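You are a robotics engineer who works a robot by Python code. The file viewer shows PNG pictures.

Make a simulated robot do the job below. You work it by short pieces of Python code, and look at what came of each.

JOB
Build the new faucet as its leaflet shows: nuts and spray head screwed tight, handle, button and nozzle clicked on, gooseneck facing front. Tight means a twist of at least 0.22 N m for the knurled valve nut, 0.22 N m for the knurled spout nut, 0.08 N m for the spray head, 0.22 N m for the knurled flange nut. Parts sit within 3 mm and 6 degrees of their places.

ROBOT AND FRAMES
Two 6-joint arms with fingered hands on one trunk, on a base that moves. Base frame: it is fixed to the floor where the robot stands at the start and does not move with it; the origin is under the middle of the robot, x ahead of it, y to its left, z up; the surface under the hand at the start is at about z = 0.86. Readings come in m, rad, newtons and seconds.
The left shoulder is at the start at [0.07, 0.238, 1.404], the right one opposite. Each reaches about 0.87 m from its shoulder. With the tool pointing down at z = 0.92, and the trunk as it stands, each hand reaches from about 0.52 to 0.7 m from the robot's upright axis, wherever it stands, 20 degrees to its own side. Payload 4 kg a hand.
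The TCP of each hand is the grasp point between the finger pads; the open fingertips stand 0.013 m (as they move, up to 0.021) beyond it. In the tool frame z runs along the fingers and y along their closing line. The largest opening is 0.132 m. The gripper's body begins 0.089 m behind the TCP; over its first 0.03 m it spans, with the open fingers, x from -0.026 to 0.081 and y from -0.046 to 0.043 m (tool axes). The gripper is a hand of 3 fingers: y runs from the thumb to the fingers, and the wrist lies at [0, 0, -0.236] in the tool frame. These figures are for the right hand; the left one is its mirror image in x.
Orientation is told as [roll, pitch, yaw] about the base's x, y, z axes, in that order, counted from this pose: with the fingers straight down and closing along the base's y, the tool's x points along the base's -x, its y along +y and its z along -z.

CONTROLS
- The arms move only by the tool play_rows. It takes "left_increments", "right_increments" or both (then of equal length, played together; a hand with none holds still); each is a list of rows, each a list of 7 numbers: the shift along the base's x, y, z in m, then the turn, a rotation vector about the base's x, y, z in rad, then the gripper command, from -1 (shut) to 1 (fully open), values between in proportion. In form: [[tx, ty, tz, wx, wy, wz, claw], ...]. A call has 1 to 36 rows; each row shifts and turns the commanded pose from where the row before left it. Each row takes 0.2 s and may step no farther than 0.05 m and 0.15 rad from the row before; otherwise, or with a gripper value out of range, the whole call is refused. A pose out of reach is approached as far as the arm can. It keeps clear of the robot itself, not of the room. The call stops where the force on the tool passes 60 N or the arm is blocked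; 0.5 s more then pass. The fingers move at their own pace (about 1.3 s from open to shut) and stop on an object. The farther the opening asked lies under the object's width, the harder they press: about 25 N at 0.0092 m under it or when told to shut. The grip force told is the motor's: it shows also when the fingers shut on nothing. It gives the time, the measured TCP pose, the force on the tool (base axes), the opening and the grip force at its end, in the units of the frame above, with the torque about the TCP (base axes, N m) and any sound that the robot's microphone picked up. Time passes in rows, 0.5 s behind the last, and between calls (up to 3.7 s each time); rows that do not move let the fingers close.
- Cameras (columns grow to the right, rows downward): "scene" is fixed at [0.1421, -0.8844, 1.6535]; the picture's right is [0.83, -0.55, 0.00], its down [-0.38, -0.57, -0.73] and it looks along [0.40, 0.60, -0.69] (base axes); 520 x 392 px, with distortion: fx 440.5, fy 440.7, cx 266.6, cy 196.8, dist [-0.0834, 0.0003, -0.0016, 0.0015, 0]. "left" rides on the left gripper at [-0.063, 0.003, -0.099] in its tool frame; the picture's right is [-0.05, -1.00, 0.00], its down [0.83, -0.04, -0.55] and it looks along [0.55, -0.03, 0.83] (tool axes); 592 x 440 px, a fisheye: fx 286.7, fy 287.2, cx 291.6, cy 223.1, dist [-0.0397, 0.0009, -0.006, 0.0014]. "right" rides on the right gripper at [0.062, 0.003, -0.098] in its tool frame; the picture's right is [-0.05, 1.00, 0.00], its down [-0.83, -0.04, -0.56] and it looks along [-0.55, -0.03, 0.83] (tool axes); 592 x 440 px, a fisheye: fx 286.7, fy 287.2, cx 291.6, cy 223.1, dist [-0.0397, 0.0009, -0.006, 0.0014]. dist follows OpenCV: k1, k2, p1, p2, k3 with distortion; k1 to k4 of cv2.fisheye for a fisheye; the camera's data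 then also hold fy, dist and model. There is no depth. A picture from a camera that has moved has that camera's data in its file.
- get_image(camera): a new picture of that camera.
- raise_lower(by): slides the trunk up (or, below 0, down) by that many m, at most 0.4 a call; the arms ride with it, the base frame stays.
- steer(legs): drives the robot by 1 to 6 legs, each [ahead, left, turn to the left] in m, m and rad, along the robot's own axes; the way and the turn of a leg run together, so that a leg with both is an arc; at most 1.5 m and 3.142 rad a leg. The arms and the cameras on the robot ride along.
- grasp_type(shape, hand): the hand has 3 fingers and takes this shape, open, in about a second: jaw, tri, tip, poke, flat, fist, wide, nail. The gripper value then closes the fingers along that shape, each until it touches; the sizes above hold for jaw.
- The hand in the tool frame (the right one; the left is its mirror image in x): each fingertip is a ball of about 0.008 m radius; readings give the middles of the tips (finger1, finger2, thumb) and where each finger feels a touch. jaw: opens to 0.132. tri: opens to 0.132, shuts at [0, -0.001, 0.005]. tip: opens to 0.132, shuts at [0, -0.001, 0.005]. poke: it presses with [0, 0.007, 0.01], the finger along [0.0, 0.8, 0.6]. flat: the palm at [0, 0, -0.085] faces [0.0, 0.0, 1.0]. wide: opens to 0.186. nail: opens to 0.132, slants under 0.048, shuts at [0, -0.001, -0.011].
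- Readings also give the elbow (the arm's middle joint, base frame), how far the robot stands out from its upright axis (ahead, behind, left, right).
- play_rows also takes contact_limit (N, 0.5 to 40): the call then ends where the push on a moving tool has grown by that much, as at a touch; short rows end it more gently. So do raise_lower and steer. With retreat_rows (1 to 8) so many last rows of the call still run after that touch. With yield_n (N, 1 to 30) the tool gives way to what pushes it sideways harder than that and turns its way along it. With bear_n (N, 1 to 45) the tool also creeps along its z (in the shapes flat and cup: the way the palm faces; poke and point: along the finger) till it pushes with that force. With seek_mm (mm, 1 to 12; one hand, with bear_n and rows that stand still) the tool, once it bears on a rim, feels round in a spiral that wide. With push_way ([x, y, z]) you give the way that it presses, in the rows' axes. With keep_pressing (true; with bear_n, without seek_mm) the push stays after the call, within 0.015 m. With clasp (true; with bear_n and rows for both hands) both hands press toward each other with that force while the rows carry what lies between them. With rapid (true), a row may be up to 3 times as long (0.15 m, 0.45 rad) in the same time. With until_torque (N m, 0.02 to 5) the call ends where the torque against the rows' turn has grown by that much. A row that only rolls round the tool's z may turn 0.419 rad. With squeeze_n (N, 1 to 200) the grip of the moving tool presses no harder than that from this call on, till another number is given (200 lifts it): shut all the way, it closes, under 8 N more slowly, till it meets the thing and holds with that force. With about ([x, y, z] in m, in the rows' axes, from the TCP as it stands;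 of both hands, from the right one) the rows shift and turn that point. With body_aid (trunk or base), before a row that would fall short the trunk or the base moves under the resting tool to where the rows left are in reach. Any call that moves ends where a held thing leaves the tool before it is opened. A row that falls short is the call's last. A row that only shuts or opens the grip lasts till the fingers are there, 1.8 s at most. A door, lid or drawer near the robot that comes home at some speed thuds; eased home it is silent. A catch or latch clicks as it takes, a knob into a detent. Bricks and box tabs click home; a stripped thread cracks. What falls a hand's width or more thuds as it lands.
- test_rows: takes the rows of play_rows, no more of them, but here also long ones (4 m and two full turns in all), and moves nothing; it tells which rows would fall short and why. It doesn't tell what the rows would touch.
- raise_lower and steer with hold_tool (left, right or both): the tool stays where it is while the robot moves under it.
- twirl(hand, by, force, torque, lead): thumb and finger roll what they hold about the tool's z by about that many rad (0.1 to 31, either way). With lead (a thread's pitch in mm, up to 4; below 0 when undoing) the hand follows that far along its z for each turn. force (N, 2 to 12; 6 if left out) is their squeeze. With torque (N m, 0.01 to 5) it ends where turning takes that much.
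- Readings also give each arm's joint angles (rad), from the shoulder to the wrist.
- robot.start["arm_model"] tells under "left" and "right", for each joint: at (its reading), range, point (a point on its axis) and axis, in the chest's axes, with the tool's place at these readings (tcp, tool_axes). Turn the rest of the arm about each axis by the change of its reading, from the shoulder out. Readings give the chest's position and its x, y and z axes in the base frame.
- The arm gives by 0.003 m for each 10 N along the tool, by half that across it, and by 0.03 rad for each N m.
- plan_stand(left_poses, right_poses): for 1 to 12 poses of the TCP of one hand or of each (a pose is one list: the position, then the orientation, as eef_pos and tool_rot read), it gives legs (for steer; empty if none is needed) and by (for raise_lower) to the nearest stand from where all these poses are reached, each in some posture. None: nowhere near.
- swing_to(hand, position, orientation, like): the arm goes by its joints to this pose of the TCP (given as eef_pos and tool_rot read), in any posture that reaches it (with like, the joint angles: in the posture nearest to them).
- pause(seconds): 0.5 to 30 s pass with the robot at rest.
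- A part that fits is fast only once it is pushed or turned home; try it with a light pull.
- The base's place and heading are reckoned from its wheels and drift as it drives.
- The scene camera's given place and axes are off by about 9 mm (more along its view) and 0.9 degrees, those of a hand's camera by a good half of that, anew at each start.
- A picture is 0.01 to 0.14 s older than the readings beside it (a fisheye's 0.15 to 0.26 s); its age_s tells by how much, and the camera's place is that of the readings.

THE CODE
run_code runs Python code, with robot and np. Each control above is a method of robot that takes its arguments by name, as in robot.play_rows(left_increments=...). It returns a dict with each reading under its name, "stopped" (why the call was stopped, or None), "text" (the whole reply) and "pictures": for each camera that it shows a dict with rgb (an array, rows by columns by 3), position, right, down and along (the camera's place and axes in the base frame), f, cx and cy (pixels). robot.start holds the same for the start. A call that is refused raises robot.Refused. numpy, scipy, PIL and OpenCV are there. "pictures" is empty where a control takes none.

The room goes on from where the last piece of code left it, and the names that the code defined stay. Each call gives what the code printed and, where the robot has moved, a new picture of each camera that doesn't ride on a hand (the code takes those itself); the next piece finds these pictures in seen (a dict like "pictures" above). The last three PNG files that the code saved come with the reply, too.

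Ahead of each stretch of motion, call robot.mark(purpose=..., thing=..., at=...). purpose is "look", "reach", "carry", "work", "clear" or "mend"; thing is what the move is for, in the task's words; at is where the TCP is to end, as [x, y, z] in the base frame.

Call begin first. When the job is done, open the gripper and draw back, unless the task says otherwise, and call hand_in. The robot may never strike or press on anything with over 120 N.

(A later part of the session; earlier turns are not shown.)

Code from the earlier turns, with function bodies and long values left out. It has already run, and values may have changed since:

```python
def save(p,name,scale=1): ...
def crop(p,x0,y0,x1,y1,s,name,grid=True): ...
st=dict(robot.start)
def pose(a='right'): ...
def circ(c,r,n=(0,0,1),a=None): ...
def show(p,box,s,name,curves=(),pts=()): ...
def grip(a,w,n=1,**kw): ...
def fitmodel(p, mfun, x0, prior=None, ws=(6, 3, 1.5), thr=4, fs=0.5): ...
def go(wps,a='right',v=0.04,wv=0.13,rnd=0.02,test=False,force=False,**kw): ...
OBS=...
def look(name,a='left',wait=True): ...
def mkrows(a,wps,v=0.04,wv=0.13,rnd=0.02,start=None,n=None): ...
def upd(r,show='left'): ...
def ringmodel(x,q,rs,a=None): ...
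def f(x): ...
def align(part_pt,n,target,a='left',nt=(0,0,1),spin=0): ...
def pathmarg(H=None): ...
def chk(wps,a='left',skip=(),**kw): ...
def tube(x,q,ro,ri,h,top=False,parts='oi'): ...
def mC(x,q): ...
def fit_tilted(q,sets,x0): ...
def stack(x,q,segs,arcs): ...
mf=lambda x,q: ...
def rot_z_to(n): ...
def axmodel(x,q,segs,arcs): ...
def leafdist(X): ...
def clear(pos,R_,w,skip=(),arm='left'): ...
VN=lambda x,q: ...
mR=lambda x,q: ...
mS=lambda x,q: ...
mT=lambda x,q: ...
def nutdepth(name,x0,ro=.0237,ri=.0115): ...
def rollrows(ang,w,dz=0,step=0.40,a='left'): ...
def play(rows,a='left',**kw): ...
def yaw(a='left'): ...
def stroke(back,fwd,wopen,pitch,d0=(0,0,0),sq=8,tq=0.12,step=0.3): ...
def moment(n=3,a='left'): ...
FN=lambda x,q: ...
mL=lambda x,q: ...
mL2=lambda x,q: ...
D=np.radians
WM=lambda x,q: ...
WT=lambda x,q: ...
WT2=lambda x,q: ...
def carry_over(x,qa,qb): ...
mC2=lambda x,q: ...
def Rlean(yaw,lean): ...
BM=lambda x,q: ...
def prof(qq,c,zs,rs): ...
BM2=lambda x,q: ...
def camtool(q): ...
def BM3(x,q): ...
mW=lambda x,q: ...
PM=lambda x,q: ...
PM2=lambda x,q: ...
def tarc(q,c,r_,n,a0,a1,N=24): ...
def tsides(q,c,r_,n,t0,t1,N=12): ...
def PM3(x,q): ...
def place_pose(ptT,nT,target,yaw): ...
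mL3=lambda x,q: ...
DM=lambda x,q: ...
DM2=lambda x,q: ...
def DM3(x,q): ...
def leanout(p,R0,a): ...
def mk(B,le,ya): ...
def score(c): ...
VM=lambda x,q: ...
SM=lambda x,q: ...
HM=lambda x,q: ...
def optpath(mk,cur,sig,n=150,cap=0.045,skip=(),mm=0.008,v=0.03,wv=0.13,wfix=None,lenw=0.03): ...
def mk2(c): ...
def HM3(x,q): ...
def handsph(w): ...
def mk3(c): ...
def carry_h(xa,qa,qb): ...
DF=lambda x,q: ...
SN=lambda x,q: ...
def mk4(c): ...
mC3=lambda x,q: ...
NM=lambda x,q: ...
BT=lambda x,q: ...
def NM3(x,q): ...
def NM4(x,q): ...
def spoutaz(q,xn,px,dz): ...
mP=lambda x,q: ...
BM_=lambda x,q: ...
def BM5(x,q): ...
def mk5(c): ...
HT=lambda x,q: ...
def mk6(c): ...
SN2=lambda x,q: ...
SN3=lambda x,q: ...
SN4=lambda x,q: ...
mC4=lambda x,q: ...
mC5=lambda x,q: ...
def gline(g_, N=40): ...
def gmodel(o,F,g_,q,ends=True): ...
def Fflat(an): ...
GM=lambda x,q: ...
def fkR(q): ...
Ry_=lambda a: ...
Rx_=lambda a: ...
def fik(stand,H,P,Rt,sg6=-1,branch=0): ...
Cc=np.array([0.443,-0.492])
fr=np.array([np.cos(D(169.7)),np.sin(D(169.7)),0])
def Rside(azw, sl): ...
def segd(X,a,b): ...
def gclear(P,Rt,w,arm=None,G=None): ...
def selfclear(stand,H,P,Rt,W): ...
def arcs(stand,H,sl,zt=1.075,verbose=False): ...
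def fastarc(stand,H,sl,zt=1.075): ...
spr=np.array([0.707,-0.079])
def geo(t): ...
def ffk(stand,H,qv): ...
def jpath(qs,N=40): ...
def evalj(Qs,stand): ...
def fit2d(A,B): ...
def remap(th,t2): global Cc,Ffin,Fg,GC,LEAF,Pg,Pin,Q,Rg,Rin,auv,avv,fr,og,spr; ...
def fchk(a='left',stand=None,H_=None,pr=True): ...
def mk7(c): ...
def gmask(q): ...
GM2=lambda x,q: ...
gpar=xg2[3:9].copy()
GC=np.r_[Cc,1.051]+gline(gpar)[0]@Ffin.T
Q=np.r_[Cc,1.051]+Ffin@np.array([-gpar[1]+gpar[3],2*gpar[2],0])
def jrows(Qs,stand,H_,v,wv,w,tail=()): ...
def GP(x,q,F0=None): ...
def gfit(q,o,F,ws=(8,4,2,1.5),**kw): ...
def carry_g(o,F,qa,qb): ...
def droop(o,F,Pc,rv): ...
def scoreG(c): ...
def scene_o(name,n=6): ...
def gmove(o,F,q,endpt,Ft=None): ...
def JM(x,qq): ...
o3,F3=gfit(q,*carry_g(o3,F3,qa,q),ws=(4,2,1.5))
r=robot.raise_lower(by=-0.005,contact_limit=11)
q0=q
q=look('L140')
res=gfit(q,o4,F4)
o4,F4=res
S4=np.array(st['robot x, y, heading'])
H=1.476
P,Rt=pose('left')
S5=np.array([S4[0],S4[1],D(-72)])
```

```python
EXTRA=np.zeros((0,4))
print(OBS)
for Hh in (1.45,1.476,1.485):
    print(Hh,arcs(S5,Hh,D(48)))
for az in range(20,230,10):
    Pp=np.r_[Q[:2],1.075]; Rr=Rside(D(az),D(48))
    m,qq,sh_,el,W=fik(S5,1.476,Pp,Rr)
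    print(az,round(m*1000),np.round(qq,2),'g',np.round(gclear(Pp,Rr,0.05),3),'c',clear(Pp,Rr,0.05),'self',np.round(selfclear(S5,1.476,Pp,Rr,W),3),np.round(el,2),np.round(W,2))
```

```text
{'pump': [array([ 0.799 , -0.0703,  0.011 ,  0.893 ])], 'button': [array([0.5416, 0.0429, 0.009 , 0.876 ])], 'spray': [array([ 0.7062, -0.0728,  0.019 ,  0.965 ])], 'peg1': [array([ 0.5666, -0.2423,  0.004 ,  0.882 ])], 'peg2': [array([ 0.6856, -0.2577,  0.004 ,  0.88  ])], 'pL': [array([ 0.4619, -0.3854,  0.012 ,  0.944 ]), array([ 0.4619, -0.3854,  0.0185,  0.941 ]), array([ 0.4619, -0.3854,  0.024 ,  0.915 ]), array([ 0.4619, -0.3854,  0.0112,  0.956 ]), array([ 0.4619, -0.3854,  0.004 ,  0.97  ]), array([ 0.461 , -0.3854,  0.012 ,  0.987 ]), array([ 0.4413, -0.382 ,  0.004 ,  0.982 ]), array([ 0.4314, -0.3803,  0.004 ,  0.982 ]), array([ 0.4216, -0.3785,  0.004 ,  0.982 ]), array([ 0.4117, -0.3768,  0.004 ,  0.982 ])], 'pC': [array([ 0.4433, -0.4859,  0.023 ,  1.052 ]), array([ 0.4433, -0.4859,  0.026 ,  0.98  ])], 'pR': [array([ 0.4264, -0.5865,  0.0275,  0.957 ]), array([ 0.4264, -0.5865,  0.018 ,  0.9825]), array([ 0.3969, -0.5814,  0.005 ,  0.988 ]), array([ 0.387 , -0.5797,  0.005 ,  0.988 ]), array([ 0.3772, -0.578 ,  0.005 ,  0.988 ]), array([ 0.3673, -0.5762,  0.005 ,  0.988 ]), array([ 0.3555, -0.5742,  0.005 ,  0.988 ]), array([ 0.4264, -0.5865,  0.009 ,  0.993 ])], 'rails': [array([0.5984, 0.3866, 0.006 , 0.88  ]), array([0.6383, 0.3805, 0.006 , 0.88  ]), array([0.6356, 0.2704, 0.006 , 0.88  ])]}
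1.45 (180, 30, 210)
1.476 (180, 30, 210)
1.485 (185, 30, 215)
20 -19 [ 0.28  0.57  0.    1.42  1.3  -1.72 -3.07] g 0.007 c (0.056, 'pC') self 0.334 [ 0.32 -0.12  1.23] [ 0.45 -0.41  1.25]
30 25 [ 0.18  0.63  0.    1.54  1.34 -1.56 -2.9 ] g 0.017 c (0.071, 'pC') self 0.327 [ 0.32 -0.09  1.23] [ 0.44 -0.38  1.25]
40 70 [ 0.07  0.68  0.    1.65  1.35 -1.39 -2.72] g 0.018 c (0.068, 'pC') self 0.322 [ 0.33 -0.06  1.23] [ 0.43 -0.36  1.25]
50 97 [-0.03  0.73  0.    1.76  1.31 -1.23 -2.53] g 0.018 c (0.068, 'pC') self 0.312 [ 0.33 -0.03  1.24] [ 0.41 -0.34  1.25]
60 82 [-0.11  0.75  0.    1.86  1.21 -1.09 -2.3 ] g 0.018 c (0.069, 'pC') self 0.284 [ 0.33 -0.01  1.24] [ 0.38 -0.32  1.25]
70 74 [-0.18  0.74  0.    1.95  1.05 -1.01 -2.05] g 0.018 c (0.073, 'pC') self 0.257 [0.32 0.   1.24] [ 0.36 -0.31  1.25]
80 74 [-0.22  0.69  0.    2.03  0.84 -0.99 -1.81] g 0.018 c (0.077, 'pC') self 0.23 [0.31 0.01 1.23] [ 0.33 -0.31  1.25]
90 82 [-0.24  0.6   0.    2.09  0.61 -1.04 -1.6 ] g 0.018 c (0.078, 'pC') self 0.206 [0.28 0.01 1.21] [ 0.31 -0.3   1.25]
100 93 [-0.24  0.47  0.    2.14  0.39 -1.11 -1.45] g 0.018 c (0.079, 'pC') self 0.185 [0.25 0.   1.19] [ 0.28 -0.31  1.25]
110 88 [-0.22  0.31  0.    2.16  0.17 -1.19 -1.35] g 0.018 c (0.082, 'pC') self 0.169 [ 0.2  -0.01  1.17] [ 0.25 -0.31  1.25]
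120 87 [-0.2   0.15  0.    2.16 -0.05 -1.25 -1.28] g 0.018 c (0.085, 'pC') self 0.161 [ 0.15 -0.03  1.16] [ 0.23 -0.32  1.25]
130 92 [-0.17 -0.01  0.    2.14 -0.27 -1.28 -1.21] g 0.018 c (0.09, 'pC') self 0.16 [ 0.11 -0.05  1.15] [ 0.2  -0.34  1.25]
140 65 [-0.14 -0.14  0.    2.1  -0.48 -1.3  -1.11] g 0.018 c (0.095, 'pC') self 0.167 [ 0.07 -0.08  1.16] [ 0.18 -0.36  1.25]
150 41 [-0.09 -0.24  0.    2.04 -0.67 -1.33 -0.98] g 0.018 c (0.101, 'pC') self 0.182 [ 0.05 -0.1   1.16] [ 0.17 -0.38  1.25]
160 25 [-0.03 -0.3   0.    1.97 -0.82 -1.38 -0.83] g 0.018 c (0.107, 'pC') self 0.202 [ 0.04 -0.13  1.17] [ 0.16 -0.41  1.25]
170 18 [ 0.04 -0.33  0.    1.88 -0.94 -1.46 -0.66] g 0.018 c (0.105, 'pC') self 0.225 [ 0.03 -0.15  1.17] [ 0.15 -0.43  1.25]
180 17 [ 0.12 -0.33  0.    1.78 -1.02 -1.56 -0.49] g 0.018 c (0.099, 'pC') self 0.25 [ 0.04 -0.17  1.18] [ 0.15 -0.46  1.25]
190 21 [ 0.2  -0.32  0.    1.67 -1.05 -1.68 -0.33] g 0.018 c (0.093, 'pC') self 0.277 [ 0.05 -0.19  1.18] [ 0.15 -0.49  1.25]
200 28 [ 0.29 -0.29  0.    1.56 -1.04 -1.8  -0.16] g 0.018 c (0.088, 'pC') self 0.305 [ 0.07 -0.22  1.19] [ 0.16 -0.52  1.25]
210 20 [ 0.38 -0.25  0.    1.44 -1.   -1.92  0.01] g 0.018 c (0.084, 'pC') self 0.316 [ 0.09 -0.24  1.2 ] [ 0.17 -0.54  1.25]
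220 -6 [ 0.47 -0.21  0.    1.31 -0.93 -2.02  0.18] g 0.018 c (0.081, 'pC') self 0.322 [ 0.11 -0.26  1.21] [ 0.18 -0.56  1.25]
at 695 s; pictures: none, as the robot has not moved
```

```python
P,Rt=pose('left')
zb=-Rt[:,2]; print(zb)
vdir=np.array([0.1757,0.9844,0])
tgt=P+0.095*vdir+np.array([0,0,0.004])
robot.mark(purpose='clear',thing='gooseneck',at=tgt.tolist())
grip('left',0.044)
print(st['left_wrist_force'],st['left_width'])
r=go([(tgt,Rt,0.06)],'left',v=0.02)
q=look('L141')
save(q,'L141.png',2)
```

```text
[ 0.218   0.9734 -0.0707]
l t696.1  pos [ 0.4479 -0.4844  1.1224] rpy [-2.782 -1.498  0.989] F [-0.2, -0.3, 0.7] M [0.01, 0.01, 0.02] w 0.044 g 0.0 chest 1.476
   left_mean force : [-0.15, -0.01, 1.0]
[-0.2, -0.3, 0.7] 0.044
l t698.5  pos [ 0.4654 -0.3903  1.1252] rpy [-2.79  -1.497  1.001] F [0.4, -0.4, -0.1] M [0.0, -0.02, 0.01] w 0.0592 g 0.2 chest 1.476
at 699 s; pictures: scene, L141.png
```

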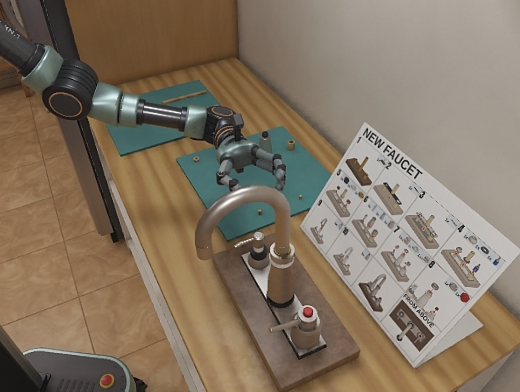

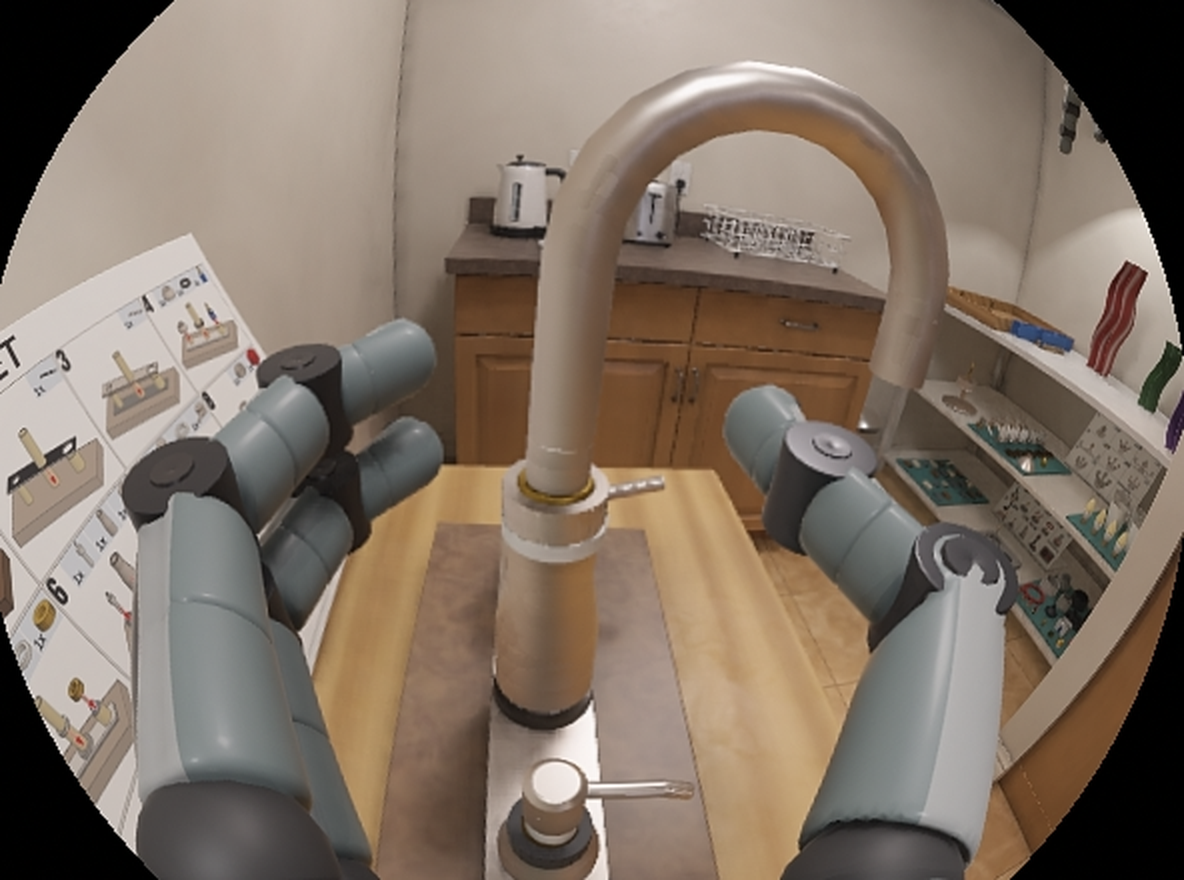

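```python
o5,F5=gfit(q,o4,F4)
qA=q
M=gmodel(o5,F5,gpar,q)
print(type(M), [np.shape(m) for m in M] if isinstance(M,tuple) else np.shape(M))
X=M[0] if isinstance(M,tuple) else M
show(q,(230,10,500,290),4,'g5.png',pts=X)
print('outlet',o5+F5@np.array([-(0.090-0.030),0.140,0]))
P,Rt=pose('left')
for h in (-40.5,-50,-60,-72):
    m,qq,sh_,el,W=fik(np.array([S4[0],S4[1],D(h)]),1.476,P,Rt)
    print(h,round(m*1000),np.round(qq,2),np.round(el,2),np.round(W,2))
print(st['stands out'])
sA=scene_o('S19')
```

```text
o [ 0.4441 -0.4873  1.0493] a [ 0.027  0.001 -1.   ] b [-0.983  0.18  -0.026] (82, 87, 0.34) [0.0002 0.0004 0.0003 0.0057 0.0033 0.0044]
<class 'tuple'> [(107, 3), (107, 3)]
Traceback (most recent call last):
  File "code265", line 6, in <module>
    show(q,(230,10,500,290),4,'g5.png',pts=X)
    ~~~~^^^^^^^^^^^^^^^^^^^^^^^^^^^^^^^^^^^^^
  File "code14", line 53, in show
    for u in f(E): cv2.circle(im,(int(u[0]),int(u[1])),1,(255,255,0),-1)
             ~^^^
  File "code14", line 49, in <lambda>
    f=lambda uv:((np.array(uv)-[x0,y0]+.5)*s)
                  ~~~~~~~~~~~~^~~~~~~~
ValueError: operands could not be broadcast together with shapes (3,) (2,)
at 699 s; pictures: g5.png
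```

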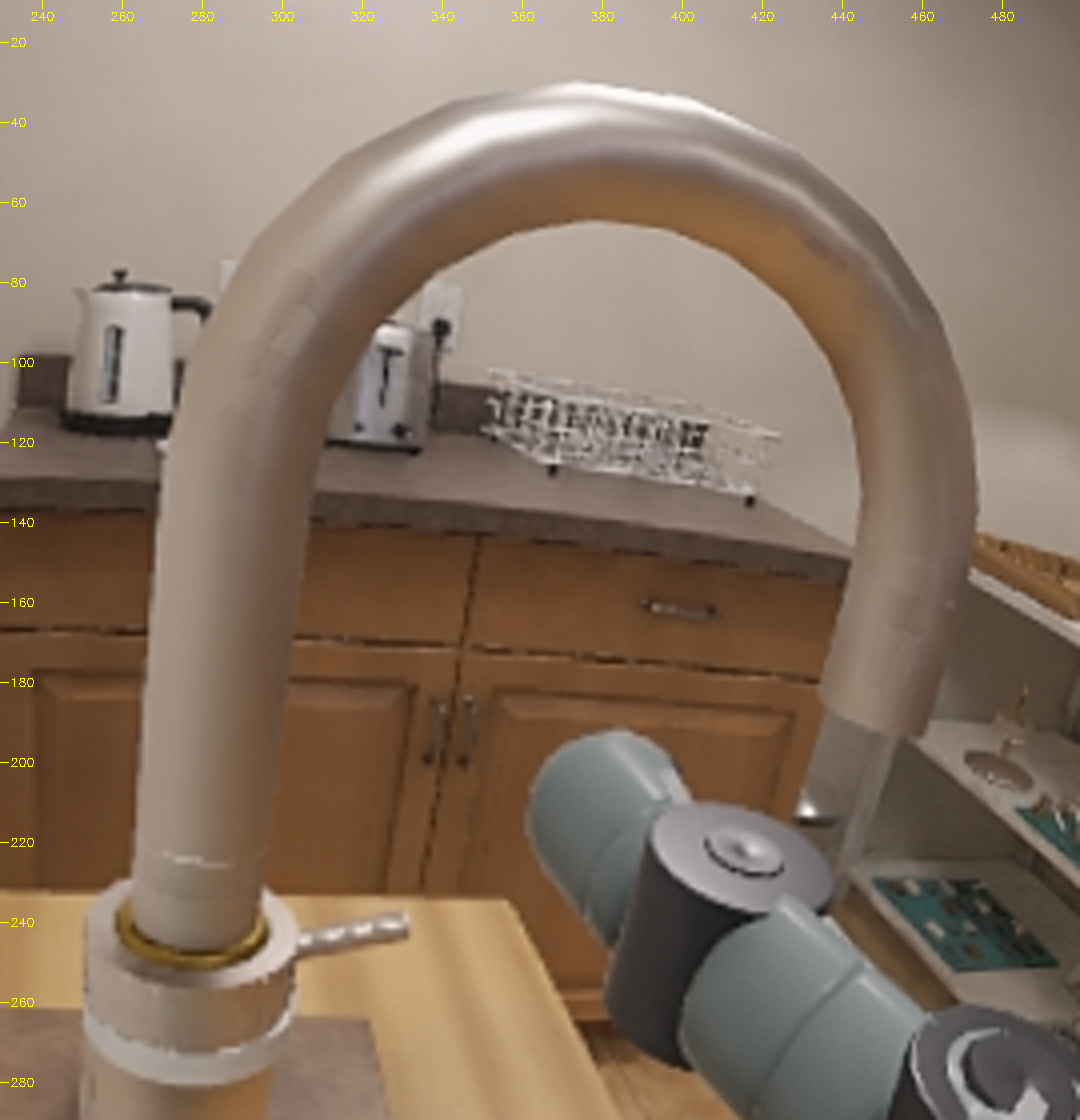

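```python
def outlet(o,F): return o+F@np.array([-(0.090-0.030),0.140,0])
print('outlet',outlet(o5,F5))
P,Rt=pose('left')
for h in (-40.5,-50,-60,-72):
    m,qq,sh_,el,W=fik(np.array([S4[0],S4[1],D(h)]),1.476,P,Rt)
    print(h,round(m*1000),np.round(qq,2),np.round(el,2),np.round(W,2))
print(st['stands out'], st['right_eef_pos'], st['right_elbow'])
sA=scene_o('S19')
# counter edge in odometry
print('Cc',Cc,'edge pt',Cc+0.195*fr[:2])
e0=Cc+0.195*fr[:2]
print('dist base centre to counter edge',np.dot(S4[:2]-e0,fr[:2]))
```

```text
outlet [ 0.3048 -0.4622  1.1056]
-40.5 27 [ 0.49  0.21  0.    0.82  1.92 -1.27 -0.26] [ 0.26 -0.01  1.21] [ 0.52 -0.16  1.11]
-50 52 [ 0.28  0.41  0.    1.04  2.15 -1.16 -0.24] [0.27 0.02 1.2 ] [ 0.52 -0.16  1.11]
-60 73 [ 0.02  0.64  0.    1.19  2.51 -1.04 -0.35] [0.3  0.04 1.22] [ 0.52 -0.16  1.11]
-72 -69 [-0.38  0.92  0.    1.28  3.14 -0.98 -0.71] [0.35 0.04 1.28] [ 0.52 -0.16  1.11]
[0.703, 0.268, 0.414, 0.628] [-0.1135, -0.6134, 1.3356] [-0.4243, -0.556, 1.5368]
Cc [ 0.4433 -0.4859] edge pt [ 0.2513 -0.4517]
dist base centre to counter edge 0.44142303821816486
at 699 s; pictures: none, as the robot has not moved
```

```python
Q=outlet(o5,F5)
SL=D(48)
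for az in (175,185,195):
  for back in (0.08,0.11):
    Rr=Rside(D(az),SL); Pp=np.r_[spr[:2],0.915]-back*Rr[:,2]
    out=[]
    for h in (-40.5,-50,-60,-72):
        m,qq,sh_,el,W=fik(np.array([S4[0],S4[1],D(h)]),1.476,Pp,Rr)
        out.append((h,round(m*1000),np.round(qq,2).tolist()))
    print(az,back,np.round(Pp,3)); [print('   ',o_) for o_ in out]
print(Rside(D(180),SL).round(3))
```

```text
175 0.08 [ 0.653 -0.067  0.974]
    (-40.5, 96, [0.15, 0.46, 0.0, 1.33, 0.01, -0.89, -0.89])
    (-50, 117, [-0.1, 0.72, 0.0, 1.44, 0.13, -0.86, -0.59])
    (-60, 51, [-0.49, 1.04, 0.0, 1.52, 0.19, -0.76, -0.1])
    (-72, -34, [-1.29, 1.57, 0.0, 1.54, -0.07, -0.63, 1.14])
175 0.11 [ 0.633 -0.066  0.997]
    (-40.5, 125, [0.08, 0.49, 0.0, 1.49, 0.03, -0.98, -0.85])
    (-50, 100, [-0.19, 0.79, 0.0, 1.59, 0.15, -0.94, -0.5])
    (-60, 22, [-0.66, 1.2, 0.0, 1.66, 0.19, -0.8, 0.13])
    (-72, -35, [-1.29, 1.57, 0.0, 1.68, -0.07, -0.78, 1.14])
185 0.08 [ 0.653 -0.077  0.974]
    (-40.5, 87, [0.23, 0.37, 0.0, 1.28, -0.17, -0.99, -0.71])
    (-50, 110, [-0.0, 0.62, 0.0, 1.41, -0.01, -1.01, -0.47])
    (-60, 75, [-0.34, 0.93, 0.0, 1.5, 0.15, -0.96, -0.1])
    (-72, 5, [-1.01, 1.4, 0.0, 1.54, 0.22, -0.75, 0.74])
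185 0.11 [ 0.633 -0.079  0.997]
    (-40.5, 115, [0.16, 0.38, 0.0, 1.44, -0.16, -1.09, -0.7])
    (-50, 137, [-0.07, 0.66, 0.0, 1.56, 0.0, -1.11, -0.43])
    (-60, 48, [-0.45, 1.02, 0.0, 1.64, 0.18, -1.03, 0.02])
    (-72, -20, [-1.18, 1.57, 0.0, 1.68, 0.19, -0.84, 1.01])
195 0.08 [ 0.654 -0.086  0.974]
    (-40.5, 72, [0.32, 0.29, 0.0, 1.18, -0.33, -1.07, -0.54])
    (-50, 97, [0.11, 0.53, 0.0, 1.33, -0.15, -1.13, -0.37])
    (-60, 105, [-0.19, 0.82, 0.0, 1.44, 0.08, -1.12, -0.07])
    (-72, 22, [-0.75, 1.22, 0.0, 1.51, 0.33, -0.95, 0.5])
195 0.11 [ 0.635 -0.091  0.997]
    (-40.5, 98, [0.27, 0.29, 0.0, 1.34, -0.33, -1.18, -0.56])
    (-50, 123, [0.06, 0.55, 0.0, 1.48, -0.13, -1.24, -0.36])
    (-60, 81, [-0.26, 0.87, 0.0, 1.58, 0.11, -1.21, -0.01])
    (-72, -2, [-1.07, 1.57, 0.0, 1.64, 0.43, -0.9, 0.91])
[[ 0.743 -0.     0.669]
 [-0.    -1.    -0.   ]
 [ 0.669  0.    -0.743]]
at 699 s; pictures: none, as the robot has not moved
```

```python
for az in (150,160,165,170,175,185):
    Rr=Rside(D(az),SL); out=[]
    for back in (0.11,0.05,0.0):
        Pp=np.r_[spr[:2],0.915]-back*Rr[:,2]
        m,qq,sh_,el,W=fik(S4,1.476,Pp,Rr)
        out.append((back,round(m*1000),np.round(qq,2).tolist(),clear(Pp,Rr,0.06,skip=('spray',))))
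    print(az); [print('   ',o_) for o_ in out]
print(type(ffk(S4,1.476,qq)),[np.shape(x) for x in ffk(S4,1.476,qq)])
```

```text
150
    (0.11, 112, [-0.03, 0.74, 0.0, 1.42, 0.67, -0.7, -1.45], (0.135, 'button'))
    (0.05, 57, [0.19, 0.59, 0.0, 1.08, 0.7, -0.62, -1.72], (0.099, 'button'))
    (0.0, 10, [0.45, 0.49, 0.0, 0.63, 0.84, -0.48, -2.08], (0.061, 'pump'))
160
    (0.11, 124, [-0.01, 0.65, 0.0, 1.48, 0.37, -0.8, -1.14], (0.141, 'button'))
    (0.05, 66, [0.19, 0.53, 0.0, 1.14, 0.38, -0.66, -1.35], (0.106, 'button'))
    (0.0, 17, [0.42, 0.46, 0.0, 0.71, 0.45, -0.48, -1.58], (0.068, 'pump'))
165
    (0.11, 127, [0.01, 0.6, 0.0, 1.49, 0.25, -0.86, -1.03], (0.147, 'button'))
    (0.05, 68, [0.2, 0.5, 0.0, 1.15, 0.24, -0.7, -1.19], (0.112, 'button'))
    (0.0, 19, [0.42, 0.43, 0.0, 0.73, 0.27, -0.49, -1.36], (0.071, 'pump'))
170
    (0.11, 127, [0.04, 0.54, 0.0, 1.5, 0.13, -0.92, -0.93], (0.153, 'button'))
    (0.05, 68, [0.22, 0.46, 0.0, 1.15, 0.11, -0.74, -1.05], (0.118, 'pump'))
    (0.0, 19, [0.43, 0.41, 0.0, 0.73, 0.11, -0.52, -1.16], (0.074, 'pump'))
175
    (0.11, 125, [0.08, 0.49, 0.0, 1.49, 0.03, -0.98, -0.85], (0.153, 'button'))
    (0.05, 67, [0.24, 0.43, 0.0, 1.14, 0.0, -0.79, -0.92], (0.121, 'pump'))
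    (0.0, 18, [0.45, 0.39, 0.0, 0.72, -0.03, -0.55, -0.99], (0.078, 'pump'))
185
    (0.11, 115, [0.16, 0.38, 0.0, 1.44, -0.16, -1.09, -0.7], (0.155, 'button'))
    (0.05, 59, [0.31, 0.36, 0.0, 1.09, -0.19, -0.87, -0.71], (0.117, 'pump'))
    (0.0, 12, [0.51, 0.34, 0.0, 0.65, -0.27, -0.62, -0.69], (0.072, 'pump'))
<class 'tuple'> [(3,), (3, 3), (3,), (3,), (3,)]
at 699 s; pictures: none, as the robot has not moved
```

```python
AZP=D(168)
Rp=Rside(AZP,SL); Ppre=np.r_[spr[:2],0.915]-0.11*Rp[:,2]
P,Rt=pose('left')
qa=fik(S4,1.476,P,Rt)[1]; qb=fik(S4,1.476,Ppre,Rp)[1]
wps=[]
for t in np.linspace(0,1,9)[1:]:
    qq=qa+(qb-qa)*t
    f=ffk(S4,1.476,qq)
    print(round(t,2),np.round(f[0],3),np.round(f[1][:,2],2),clear(f[0],f[1],0.06),np.round(gclear(f[0],f[1],0.06),3))
    wps.append((f[0],f[1],0.06))
wps[-1]=(Ppre,Rp,0.06)
rows=mkrows('left',wps,v=0.04,wv=0.13)
print(len(rows)); fchk()
print(robot.test_rows(left_increments=rows)['text'][:500])
```

```text
0.12 [ 0.466 -0.364  1.072] [-0.22 -0.96 -0.17] (0.075, 'pL') 0.099
0.25 [ 0.477 -0.328  1.023] [-0.17 -0.9  -0.4 ] (0.053, 'pL') 0.13
0.38 [ 0.495 -0.283  0.984] [-0.08 -0.8  -0.6 ] (0.076, 'pL') 0.176
0.5 [ 0.519 -0.234  0.956] [ 0.04 -0.67 -0.74] (0.079, 'peg1') 0.229
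0.62 [ 0.548 -0.182  0.944] [ 0.18 -0.52 -0.84] (0.075, 'peg1') 0.28
0.75 [ 0.578 -0.133  0.947] [ 0.34 -0.37 -0.86] (0.092, 'peg1') 0.322
0.88 [ 0.608 -0.09   0.965] [ 0.5  -0.24 -0.83] (0.069, 'spray') 0.358
1.0 [ 0.634 -0.057  0.997] [ 0.65 -0.14 -0.74] (0.056, 'spray') 0.389
2
marg [28, 31, 35, 39, 43, 47, 51, 56, 60, 65, 70, 75, 80, 85, 91, 96, 102, 107, 113, 119, 125, 127]
max dq [0.03 0.02 0.   0.04 0.09 0.02 0.04] end [ 0.03  0.56  0.    1.5   0.18 -0.9  -0.97]
Traceback (most recent call last):
  File "code269", line 14, in <module>
    print(robot.test_rows(left_increments=rows)['text'][:500])
          ~~~~~~~~~~~~~~~^^^^^^^^^^^^^^^^^^^^^^
Refused: a row must be a list of 7 entries
at 699 s; pictures: none, as the robot has not moved
```

```python
wps2=[]
for i,(p_,R_,w_) in enumerate(wps):
    t=(i+1)/8
    p2=np.array(p_); p2[2]=P[2]+(Ppre[2]-P[2])*t
    wps2.append((p2,R_,w_))
    print(np.round(p2,3),clear(p2,R_,0.06),np.round(gclear(p2,R_,0.06),3))
rows=mkrows('left',wps2,v=0.04,wv=0.13)[0]
fchk()
tr=robot.test_rows(left_increments=rows); print(tr['text'][:300])
```

```text
[ 0.466 -0.364  1.109] (0.106, 'pC') 0.099
[ 0.477 -0.328  1.093] (0.099, 'pL') 0.13
[ 0.495 -0.283  1.077] (0.117, 'pL') 0.17
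[ 0.519 -0.234  1.061] (0.151, 'pL') 0.217
[ 0.548 -0.182  1.045] (0.157, 'peg1') 0.268
[ 0.578 -0.133  1.029] (0.116, 'spray') 0.317
[ 0.608 -0.09   1.013] (0.077, 'spray') 0.355
[ 0.634 -0.057  0.997] (0.056, 'spray') 0.389
marg [32, 45, 57, 68, 79, 89, 98, 107, 114, 120, 126, 131, 135, 138, 139, 141, 141, 139, 137, 134, 129, 127]
max dq [0.04 0.03 0.   0.11 0.1  0.07 0.07] end [ 0.03  0.56  0.    1.5   0.18 -0.9  -0.97]
every row is in reach
left fingertips at the last pose, as now bent (base frame): [[0.62, -0.093, 0.985], [0.638, -0.097, 1.001], [0.645, -0.019, 0.993]]
at 699 s; pictures: scene
```

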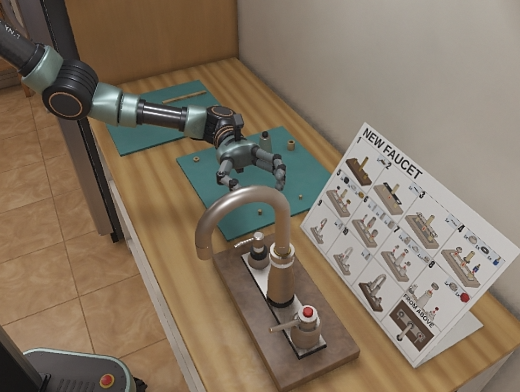

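```python
robot.mark(purpose='reach',thing='spray head',at=np.r_[spr[:2],0.915].tolist())
r=go(wps2,'left',v=0.04,wv=0.13)
print(st['left_joint angles'])
q=look('L142')
save(q,'L142.png',2)
```

```text
l t704.4  pos [ 0.6346 -0.0582  0.997 ] rpy [-0.001  0.727  2.926] F [0.2, 0.2, -0.4] M [0.0, 0.03, 0.0] w 0.0592 g 0.0 chest 1.475
[0.04, 0.571, 0.0, 1.492, 0.19, -0.908, -0.981]
at 705 s; pictures: scene, L142.png
```

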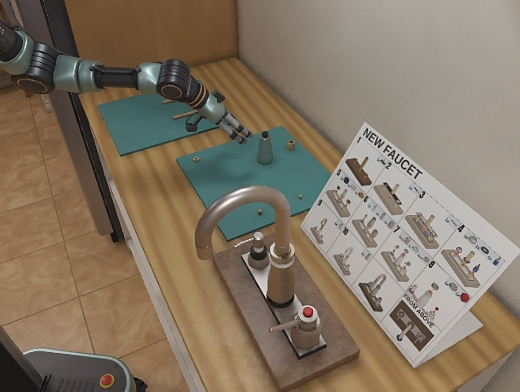

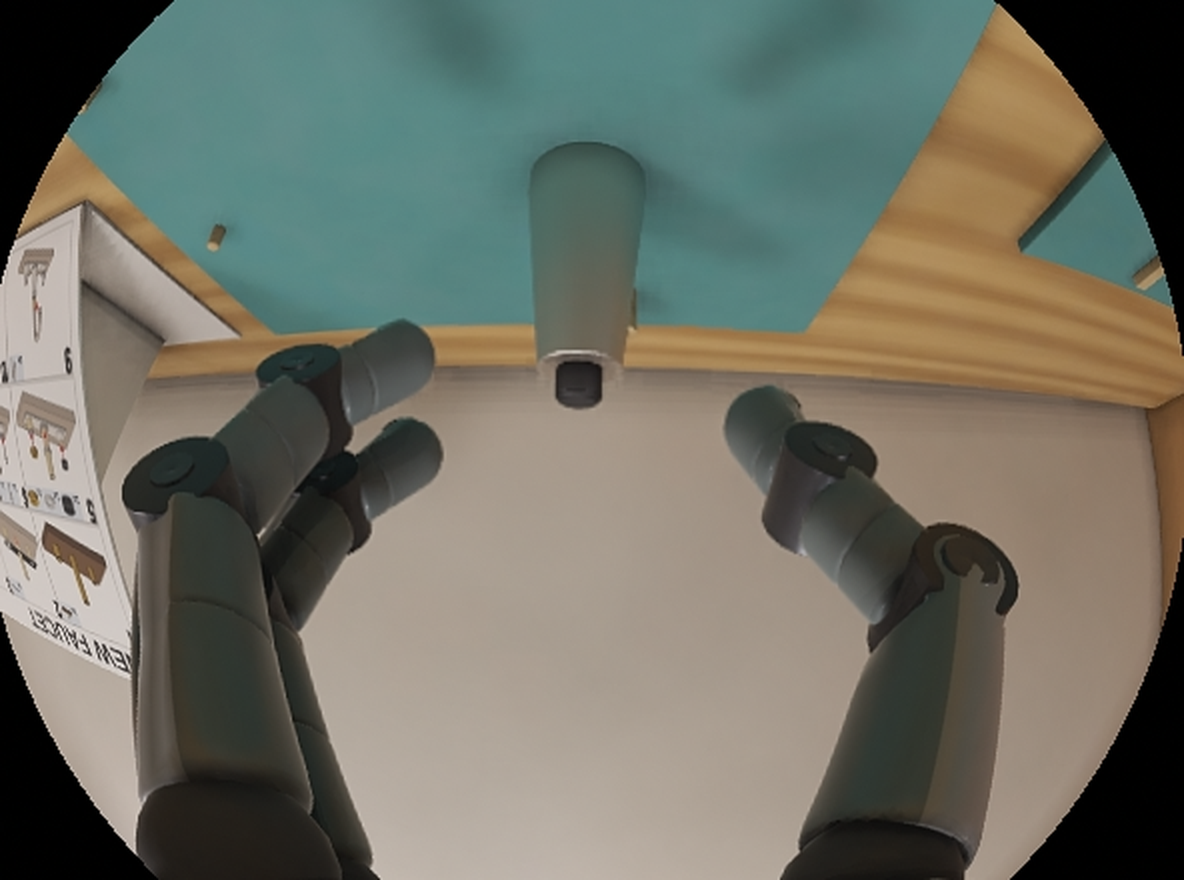

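```python
cs=[circ(np.r_[spr[:2],0.869],0.019),circ(np.r_[spr[:2],0.955],0.0155),circ(np.r_[spr[:2],0.9645],0.008),circ(np.r_[spr[:2],0.955],0.008)]
show(q,(240,55,345,220),7,'sp1.png',curves=cs)
crop(q,255,160,325,215,14,'sp2.png')
print(q['position'],q['along'])
import dis,io
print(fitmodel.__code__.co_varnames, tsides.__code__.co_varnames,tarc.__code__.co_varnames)
M=tube(np.r_[spr[:2],0.869,0,0],q,0.019,0.01,0.05); print([np.shape(m) for m in M], M[0][:3],M[1][:3])
```

```text
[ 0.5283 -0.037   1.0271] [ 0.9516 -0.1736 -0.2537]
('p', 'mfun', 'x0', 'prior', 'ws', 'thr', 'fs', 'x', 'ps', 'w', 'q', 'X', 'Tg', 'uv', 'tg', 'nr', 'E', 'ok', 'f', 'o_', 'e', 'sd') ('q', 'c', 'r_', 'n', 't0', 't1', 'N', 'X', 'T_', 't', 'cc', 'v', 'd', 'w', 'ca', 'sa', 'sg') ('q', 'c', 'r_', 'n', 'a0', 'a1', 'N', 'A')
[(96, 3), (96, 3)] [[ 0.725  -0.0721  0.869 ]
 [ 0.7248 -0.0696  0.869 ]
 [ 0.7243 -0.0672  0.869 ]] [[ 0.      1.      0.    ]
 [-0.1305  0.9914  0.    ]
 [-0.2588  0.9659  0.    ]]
at 705 s; pictures: sp1.png, sp2.png
```

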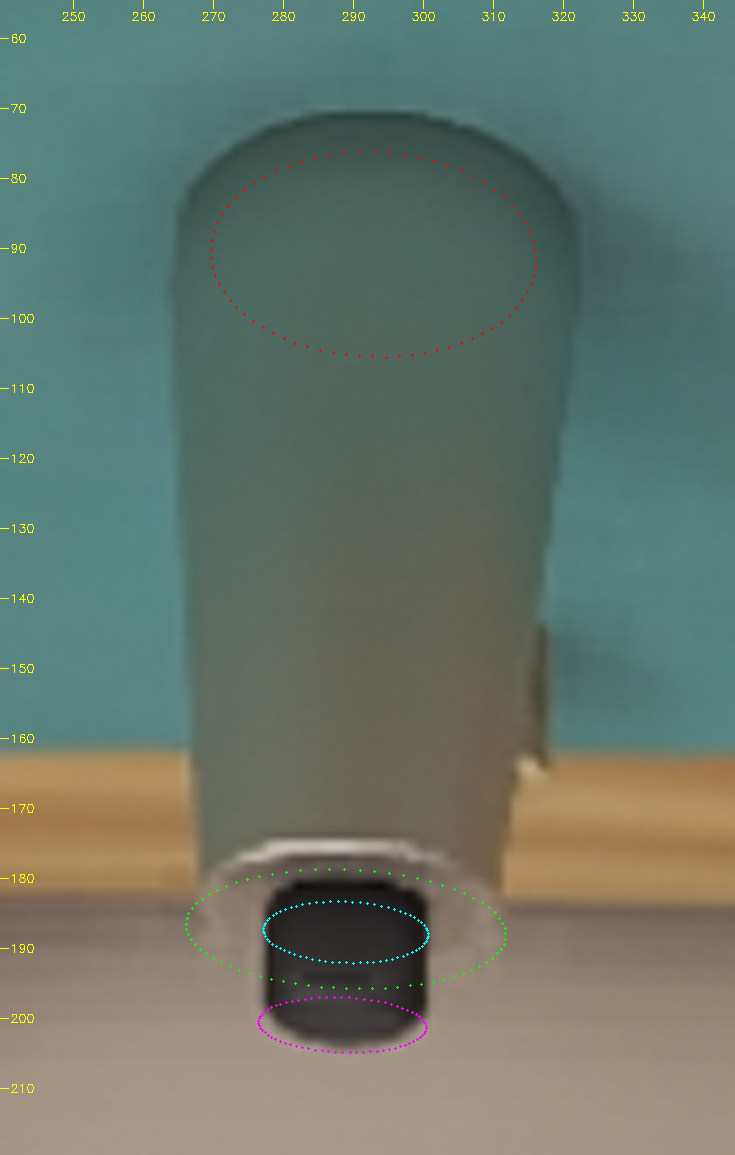

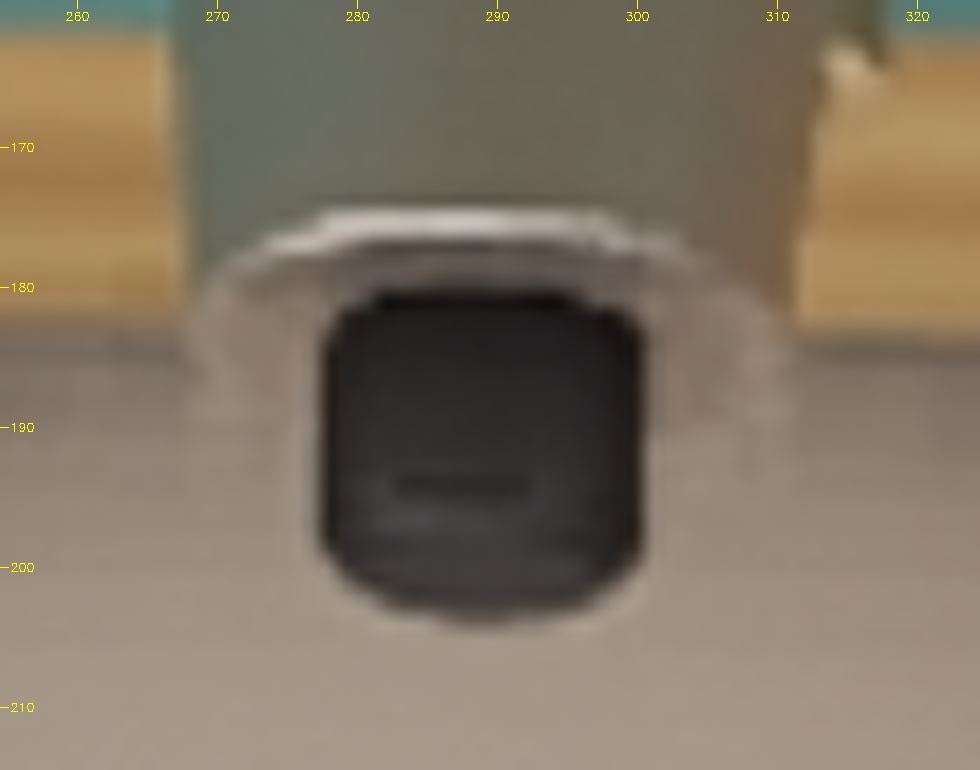

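```python
def cone_sides(q,c,n,r0,r1,t0,t1,ta,tb,N=14):
    # silhouette of cone: radius r0 at t0, r1 at t1; samples between ta,tb
    X=[];T=[]
    k=(r1-r0)/(t1-t0)
    for sg in (1,-1):
        pts=[]
        for t in np.linspace(ta,tb,N):
            cc=c+n*t; r_=r0+k*(t-t0)
            v=np.array(q['position'])-cc; h=v@n; v=v-h*n; d=np.linalg.norm(v); v=v/d; w=np.cross(n,v)
            ca=np.clip((r_+k*h)/d,-1,1); sa=np.sqrt(1-ca*ca)
            u=ca*v+sg*sa*w
            X.append(cc+r_*u); T.append((n+k*u)/np.hypot(1,k))
    return np.array(X),np.array(T)
def narc(q,c,n,r_,a0,a1,N=14):
    v=np.array(q['position'])-c; v=v-(v@n)*n; v/=np.linalg.norm(v); w=np.cross(n,v)
    a=np.linspace(a0,a1,N)[:,None]
    return c+r_*(np.cos(a)*v+np.sin(a)*w), -np.sin(a)*v+np.cos(a)*w
def catl(L): return np.concatenate([l[0] for l in L]),np.concatenate([l[1] for l in L])
UZ=np.array([0,0,1.])
def spm(x,q):
    c=np.r_[x[:2],0.869]; rb,rt,ht,rs,hs=x[2:7]
    return catl([cone_sides(q,c,UZ,rb,rt,0,ht,0.006,ht-0.004),narc(q,c,UZ,rb,-1.1,1.1),
                 cone_sides(q,c,UZ,rs,rs,0,1,ht+0.002,hs-0.002,6),narc(q,c+UZ*ht,UZ,rs,-1,1,8),narc(q,c+UZ*hs,UZ,rs,np.pi-1,np.pi+1,8)])
x0=[spr[0],spr[1],0.023,0.0145,0.083,0.008,0.095]
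res=fitmodel(q,spm,x0,ws=(4,2,1.5))
print(res[0].round(4),res[1:] if len(res)<5 else res[1:3])
xs=res[0]
show(q,(240,55,345,220),7,'sp1.png',curves=[spm(xs,q)[0]])
```

```text
[ 0.7044 -0.0716  0.0242  0.0145  0.0841  0.0077  0.0953] ([array([[263.579 ,  94.5941],
       [264.2288,  99.8465],
       [264.2473, 105.3035],
       [264.1559, 110.9494],
       [264.8398, 116.7501],
       [264.8055, 122.7735],
       [264.9234, 128.9852],
       [265.6167, 135.3672],
       [265.6233, 141.9806],
       [265.942 , 148.7791],
       [266.63  , 155.7586],
       [266.6121, 162.9737],
       [267.425 , 170.3416],
       [267.6956, 177.9321],
       [322.6181,  96.9396],
       [321.5752, 102.1235],
       [321.4947, 107.6083],
       [320.526 , 113.1668],
       [319.5521, 118.9134],
       [318.5472, 124.8484],
       [318.3791, 131.0867],
       [317.3651, 137.4148],
       [317.6868, 144.1174],
       [315.0656, 150.6362],
       [315.2585, 157.726 ],
       [313.636 , 164.7761],
       [312.4865, 172.0867],
       [311.419 , 179.603 ],
       [320.6345,  83.5671],
       [318.594 ,  80.4053],
       [315.5782,  77.4932],
       [311.8248,  74.7864],
       [307.317 ,  72.6066],
       [302.1649,  71.4375],
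       [296.8111,  70.4799],
       [291.3118,  70.4212],
       [285.8548,  70.533 ],
       [280.6841,  71.6506],
       [276.0654,  73.5649],
       [272.0636,  75.8535],
       [268.7958,  78.4764],
       [266.5087,  81.4654],
       [277.4346, 186.5009],
       [277.4043, 188.4911],
       [277.3879, 190.4933],
       [277.3642, 192.5062],
       [277.3282, 194.5295],
       [277.3536, 196.5669],
       [300.5552, 187.3951],
       [300.5421, 189.3836],
       [300.5022, 191.3827],
       [300.5045, 193.3941],
       [300.5146, 195.4167],
       [300.5128, 197.45  ],
       [299.3984, 182.2312],
       [297.1664, 181.4498],
       [294.4851, 180.3674],
       [291.22  , 180.2218],
       [287.8615, 179.9594],
       [284.6322, 180.2333],
       [281.7193, 180.4691],
       [279.6038, 181.5559],
       [279.404 , 201.064 ],
       [281.3068, 202.3293],
       [283.9282, 203.3668],
       [287.0077, 203.8718],
       [290.2324, 204.2037],
       [293.3195, 203.5276],
       [296.0928, 203.1461],
       [297.9446, 201.5801]])], (68, 70, 0.26), array([0.0003, 0.0001, 0.0002, 0.0002, 0.0002, 0.0001, 0.0002]))
at 705 s; pictures: sp1.png
```

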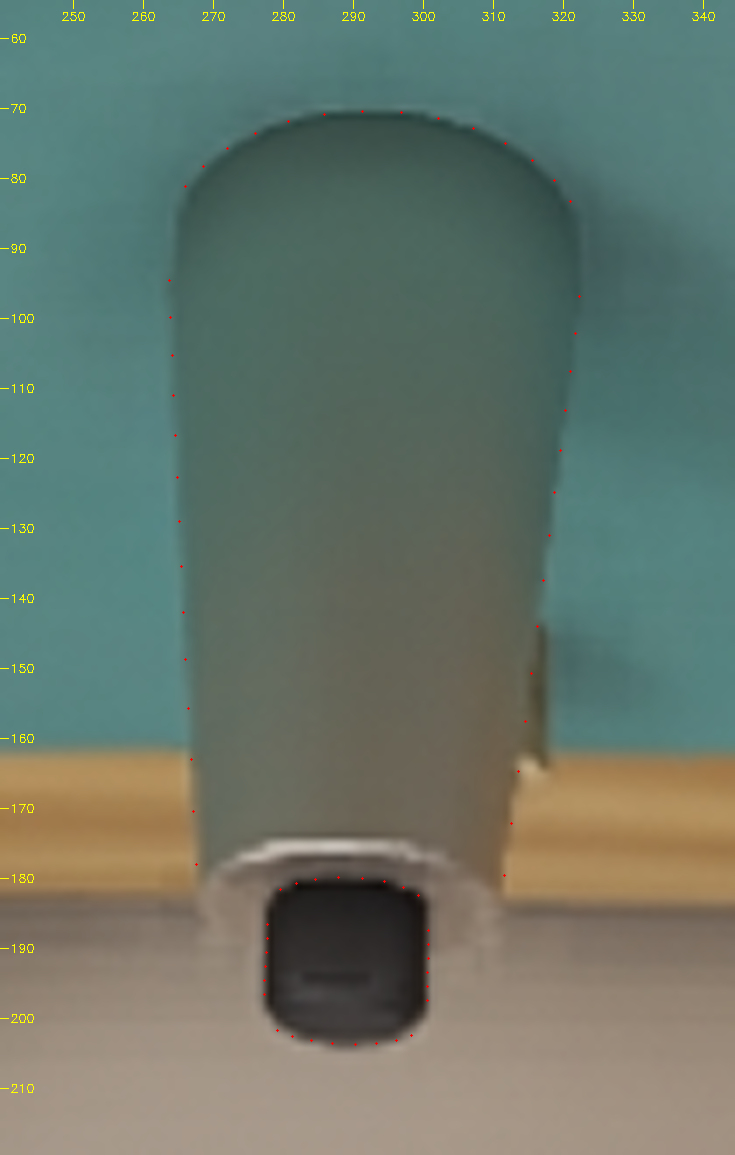

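```python
qS1=q
P,Rt=pose('left'); Pc=camtool(q)
print(P,Pc)
Ag=np.r_[xs[:2],0.914]
Pg=Ag-0.0047*Rp[:,2]
print(Pg)
robot.mark(purpose='reach',thing='spray head',at=Pg.tolist())
r=go([(P+(Pg-Pc),Rp,0.058)],'left',v=0.018)
q=look('L143')
save(q,'L143.png',2)
print(camtool(q))
```

```text
[ 0.6345 -0.0584  0.9969] [ 0.6342 -0.0571  0.9958]
[ 0.7014 -0.0709  0.9175]
l t706.8  pos [ 0.7011 -0.0718  0.9164] rpy [0.003 0.73  2.937] F [0.4, 0.2, -0.2] M [0.0, 0.04, -0.02] w 0.0581 g 0.0 chest 1.475
[ 0.7005 -0.0724  0.9155]
at 707 s; pictures: scene, L143.png
```

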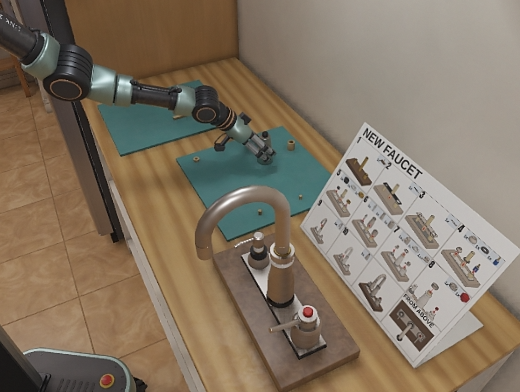

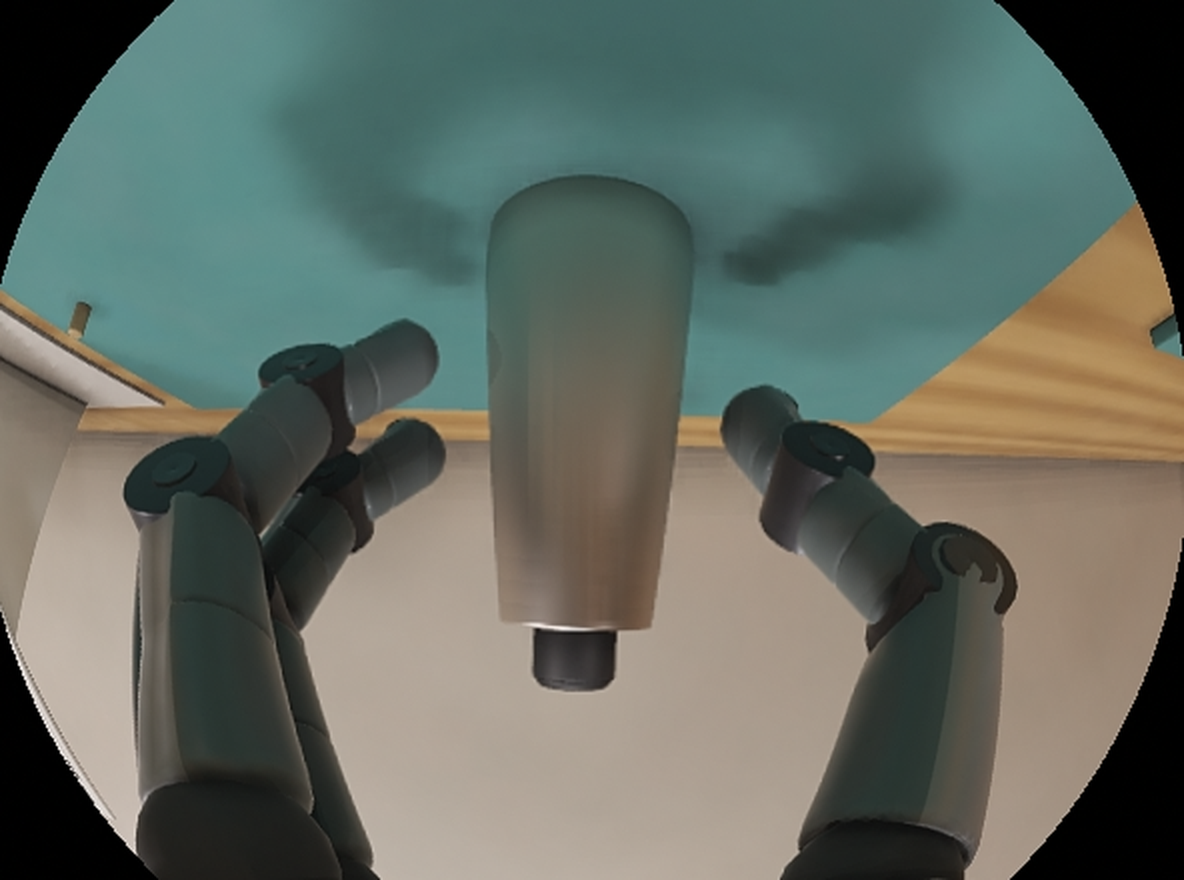

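```python
qS2=q
def spm2(x,q):
    c=np.r_[x[:2],x[7]]; rb,rt,ht,rs,hs=x[2:7]
    return catl([cone_sides(q,c,UZ,rb,rt,0,ht,0.008,ht-0.003),narc(q,c,UZ,rb,-1.1,1.1),
                 cone_sides(q,c,UZ,rs,rs,0,1,ht+0.002,hs-0.002,6),
                 narc(q,c+UZ*ht,UZ,rs,-1,1,8) if q['position'][2]>c[2]+ht+0.02 else narc(q,c+UZ*ht,UZ,rt,-0.4,0.4,8),
                 narc(q,c+UZ*hs,UZ,rs,np.pi-1,np.pi+1,8) if q['position'][2]>c[2]+hs else narc(q,c+UZ*hs,UZ,rs,-.8,.8,8)])
res=fitmodel([qS1,qS2],spm2,np.r_[xs,0.869],ws=(6,3,1.5))
print(res[0].round(4),res[2],res[3].round(4))
xj=res[0]
def spm3(x,q): return spm2(np.r_[x[:2],xj[2:7],x[2]],q)
r3=fitmodel(qS2,spm3,np.r_[xj[:2],xj[7]],ws=(4,2,1.5)); print(r3[0].round(4),r3[2])
show(q,(225,75,365,360),4,'sp3.png',curves=[spm3(r3[0],q)[0]])
Pc=camtool(q); P,Rt=pose('left')
ax=np.r_[r3[0][:2],Pc[2]-0.0035]
print('axis in tool',(Rt.T@(ax-Pc)).round(4), st['left_fingertips'])
```

```text
[ 0.7033 -0.0722  0.0243  0.0144  0.0837  0.0079  0.0951  0.8697] (89, 115, 0.34) [0.0004 0.0001 0.0001 0.0001 0.0003 0.0001 0.0004 0.0003]
[ 0.7032 -0.0723  0.8697] (66, 69, 0.3)
axis in tool [-0.0003 -0.0007  0.0044] [[-0.0117, 0.0381, 0.0045], [0.0125, 0.0363, 0.0049], [0.0004, -0.0381, 0.0042]]
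at 707 s; pictures: sp3.png
```

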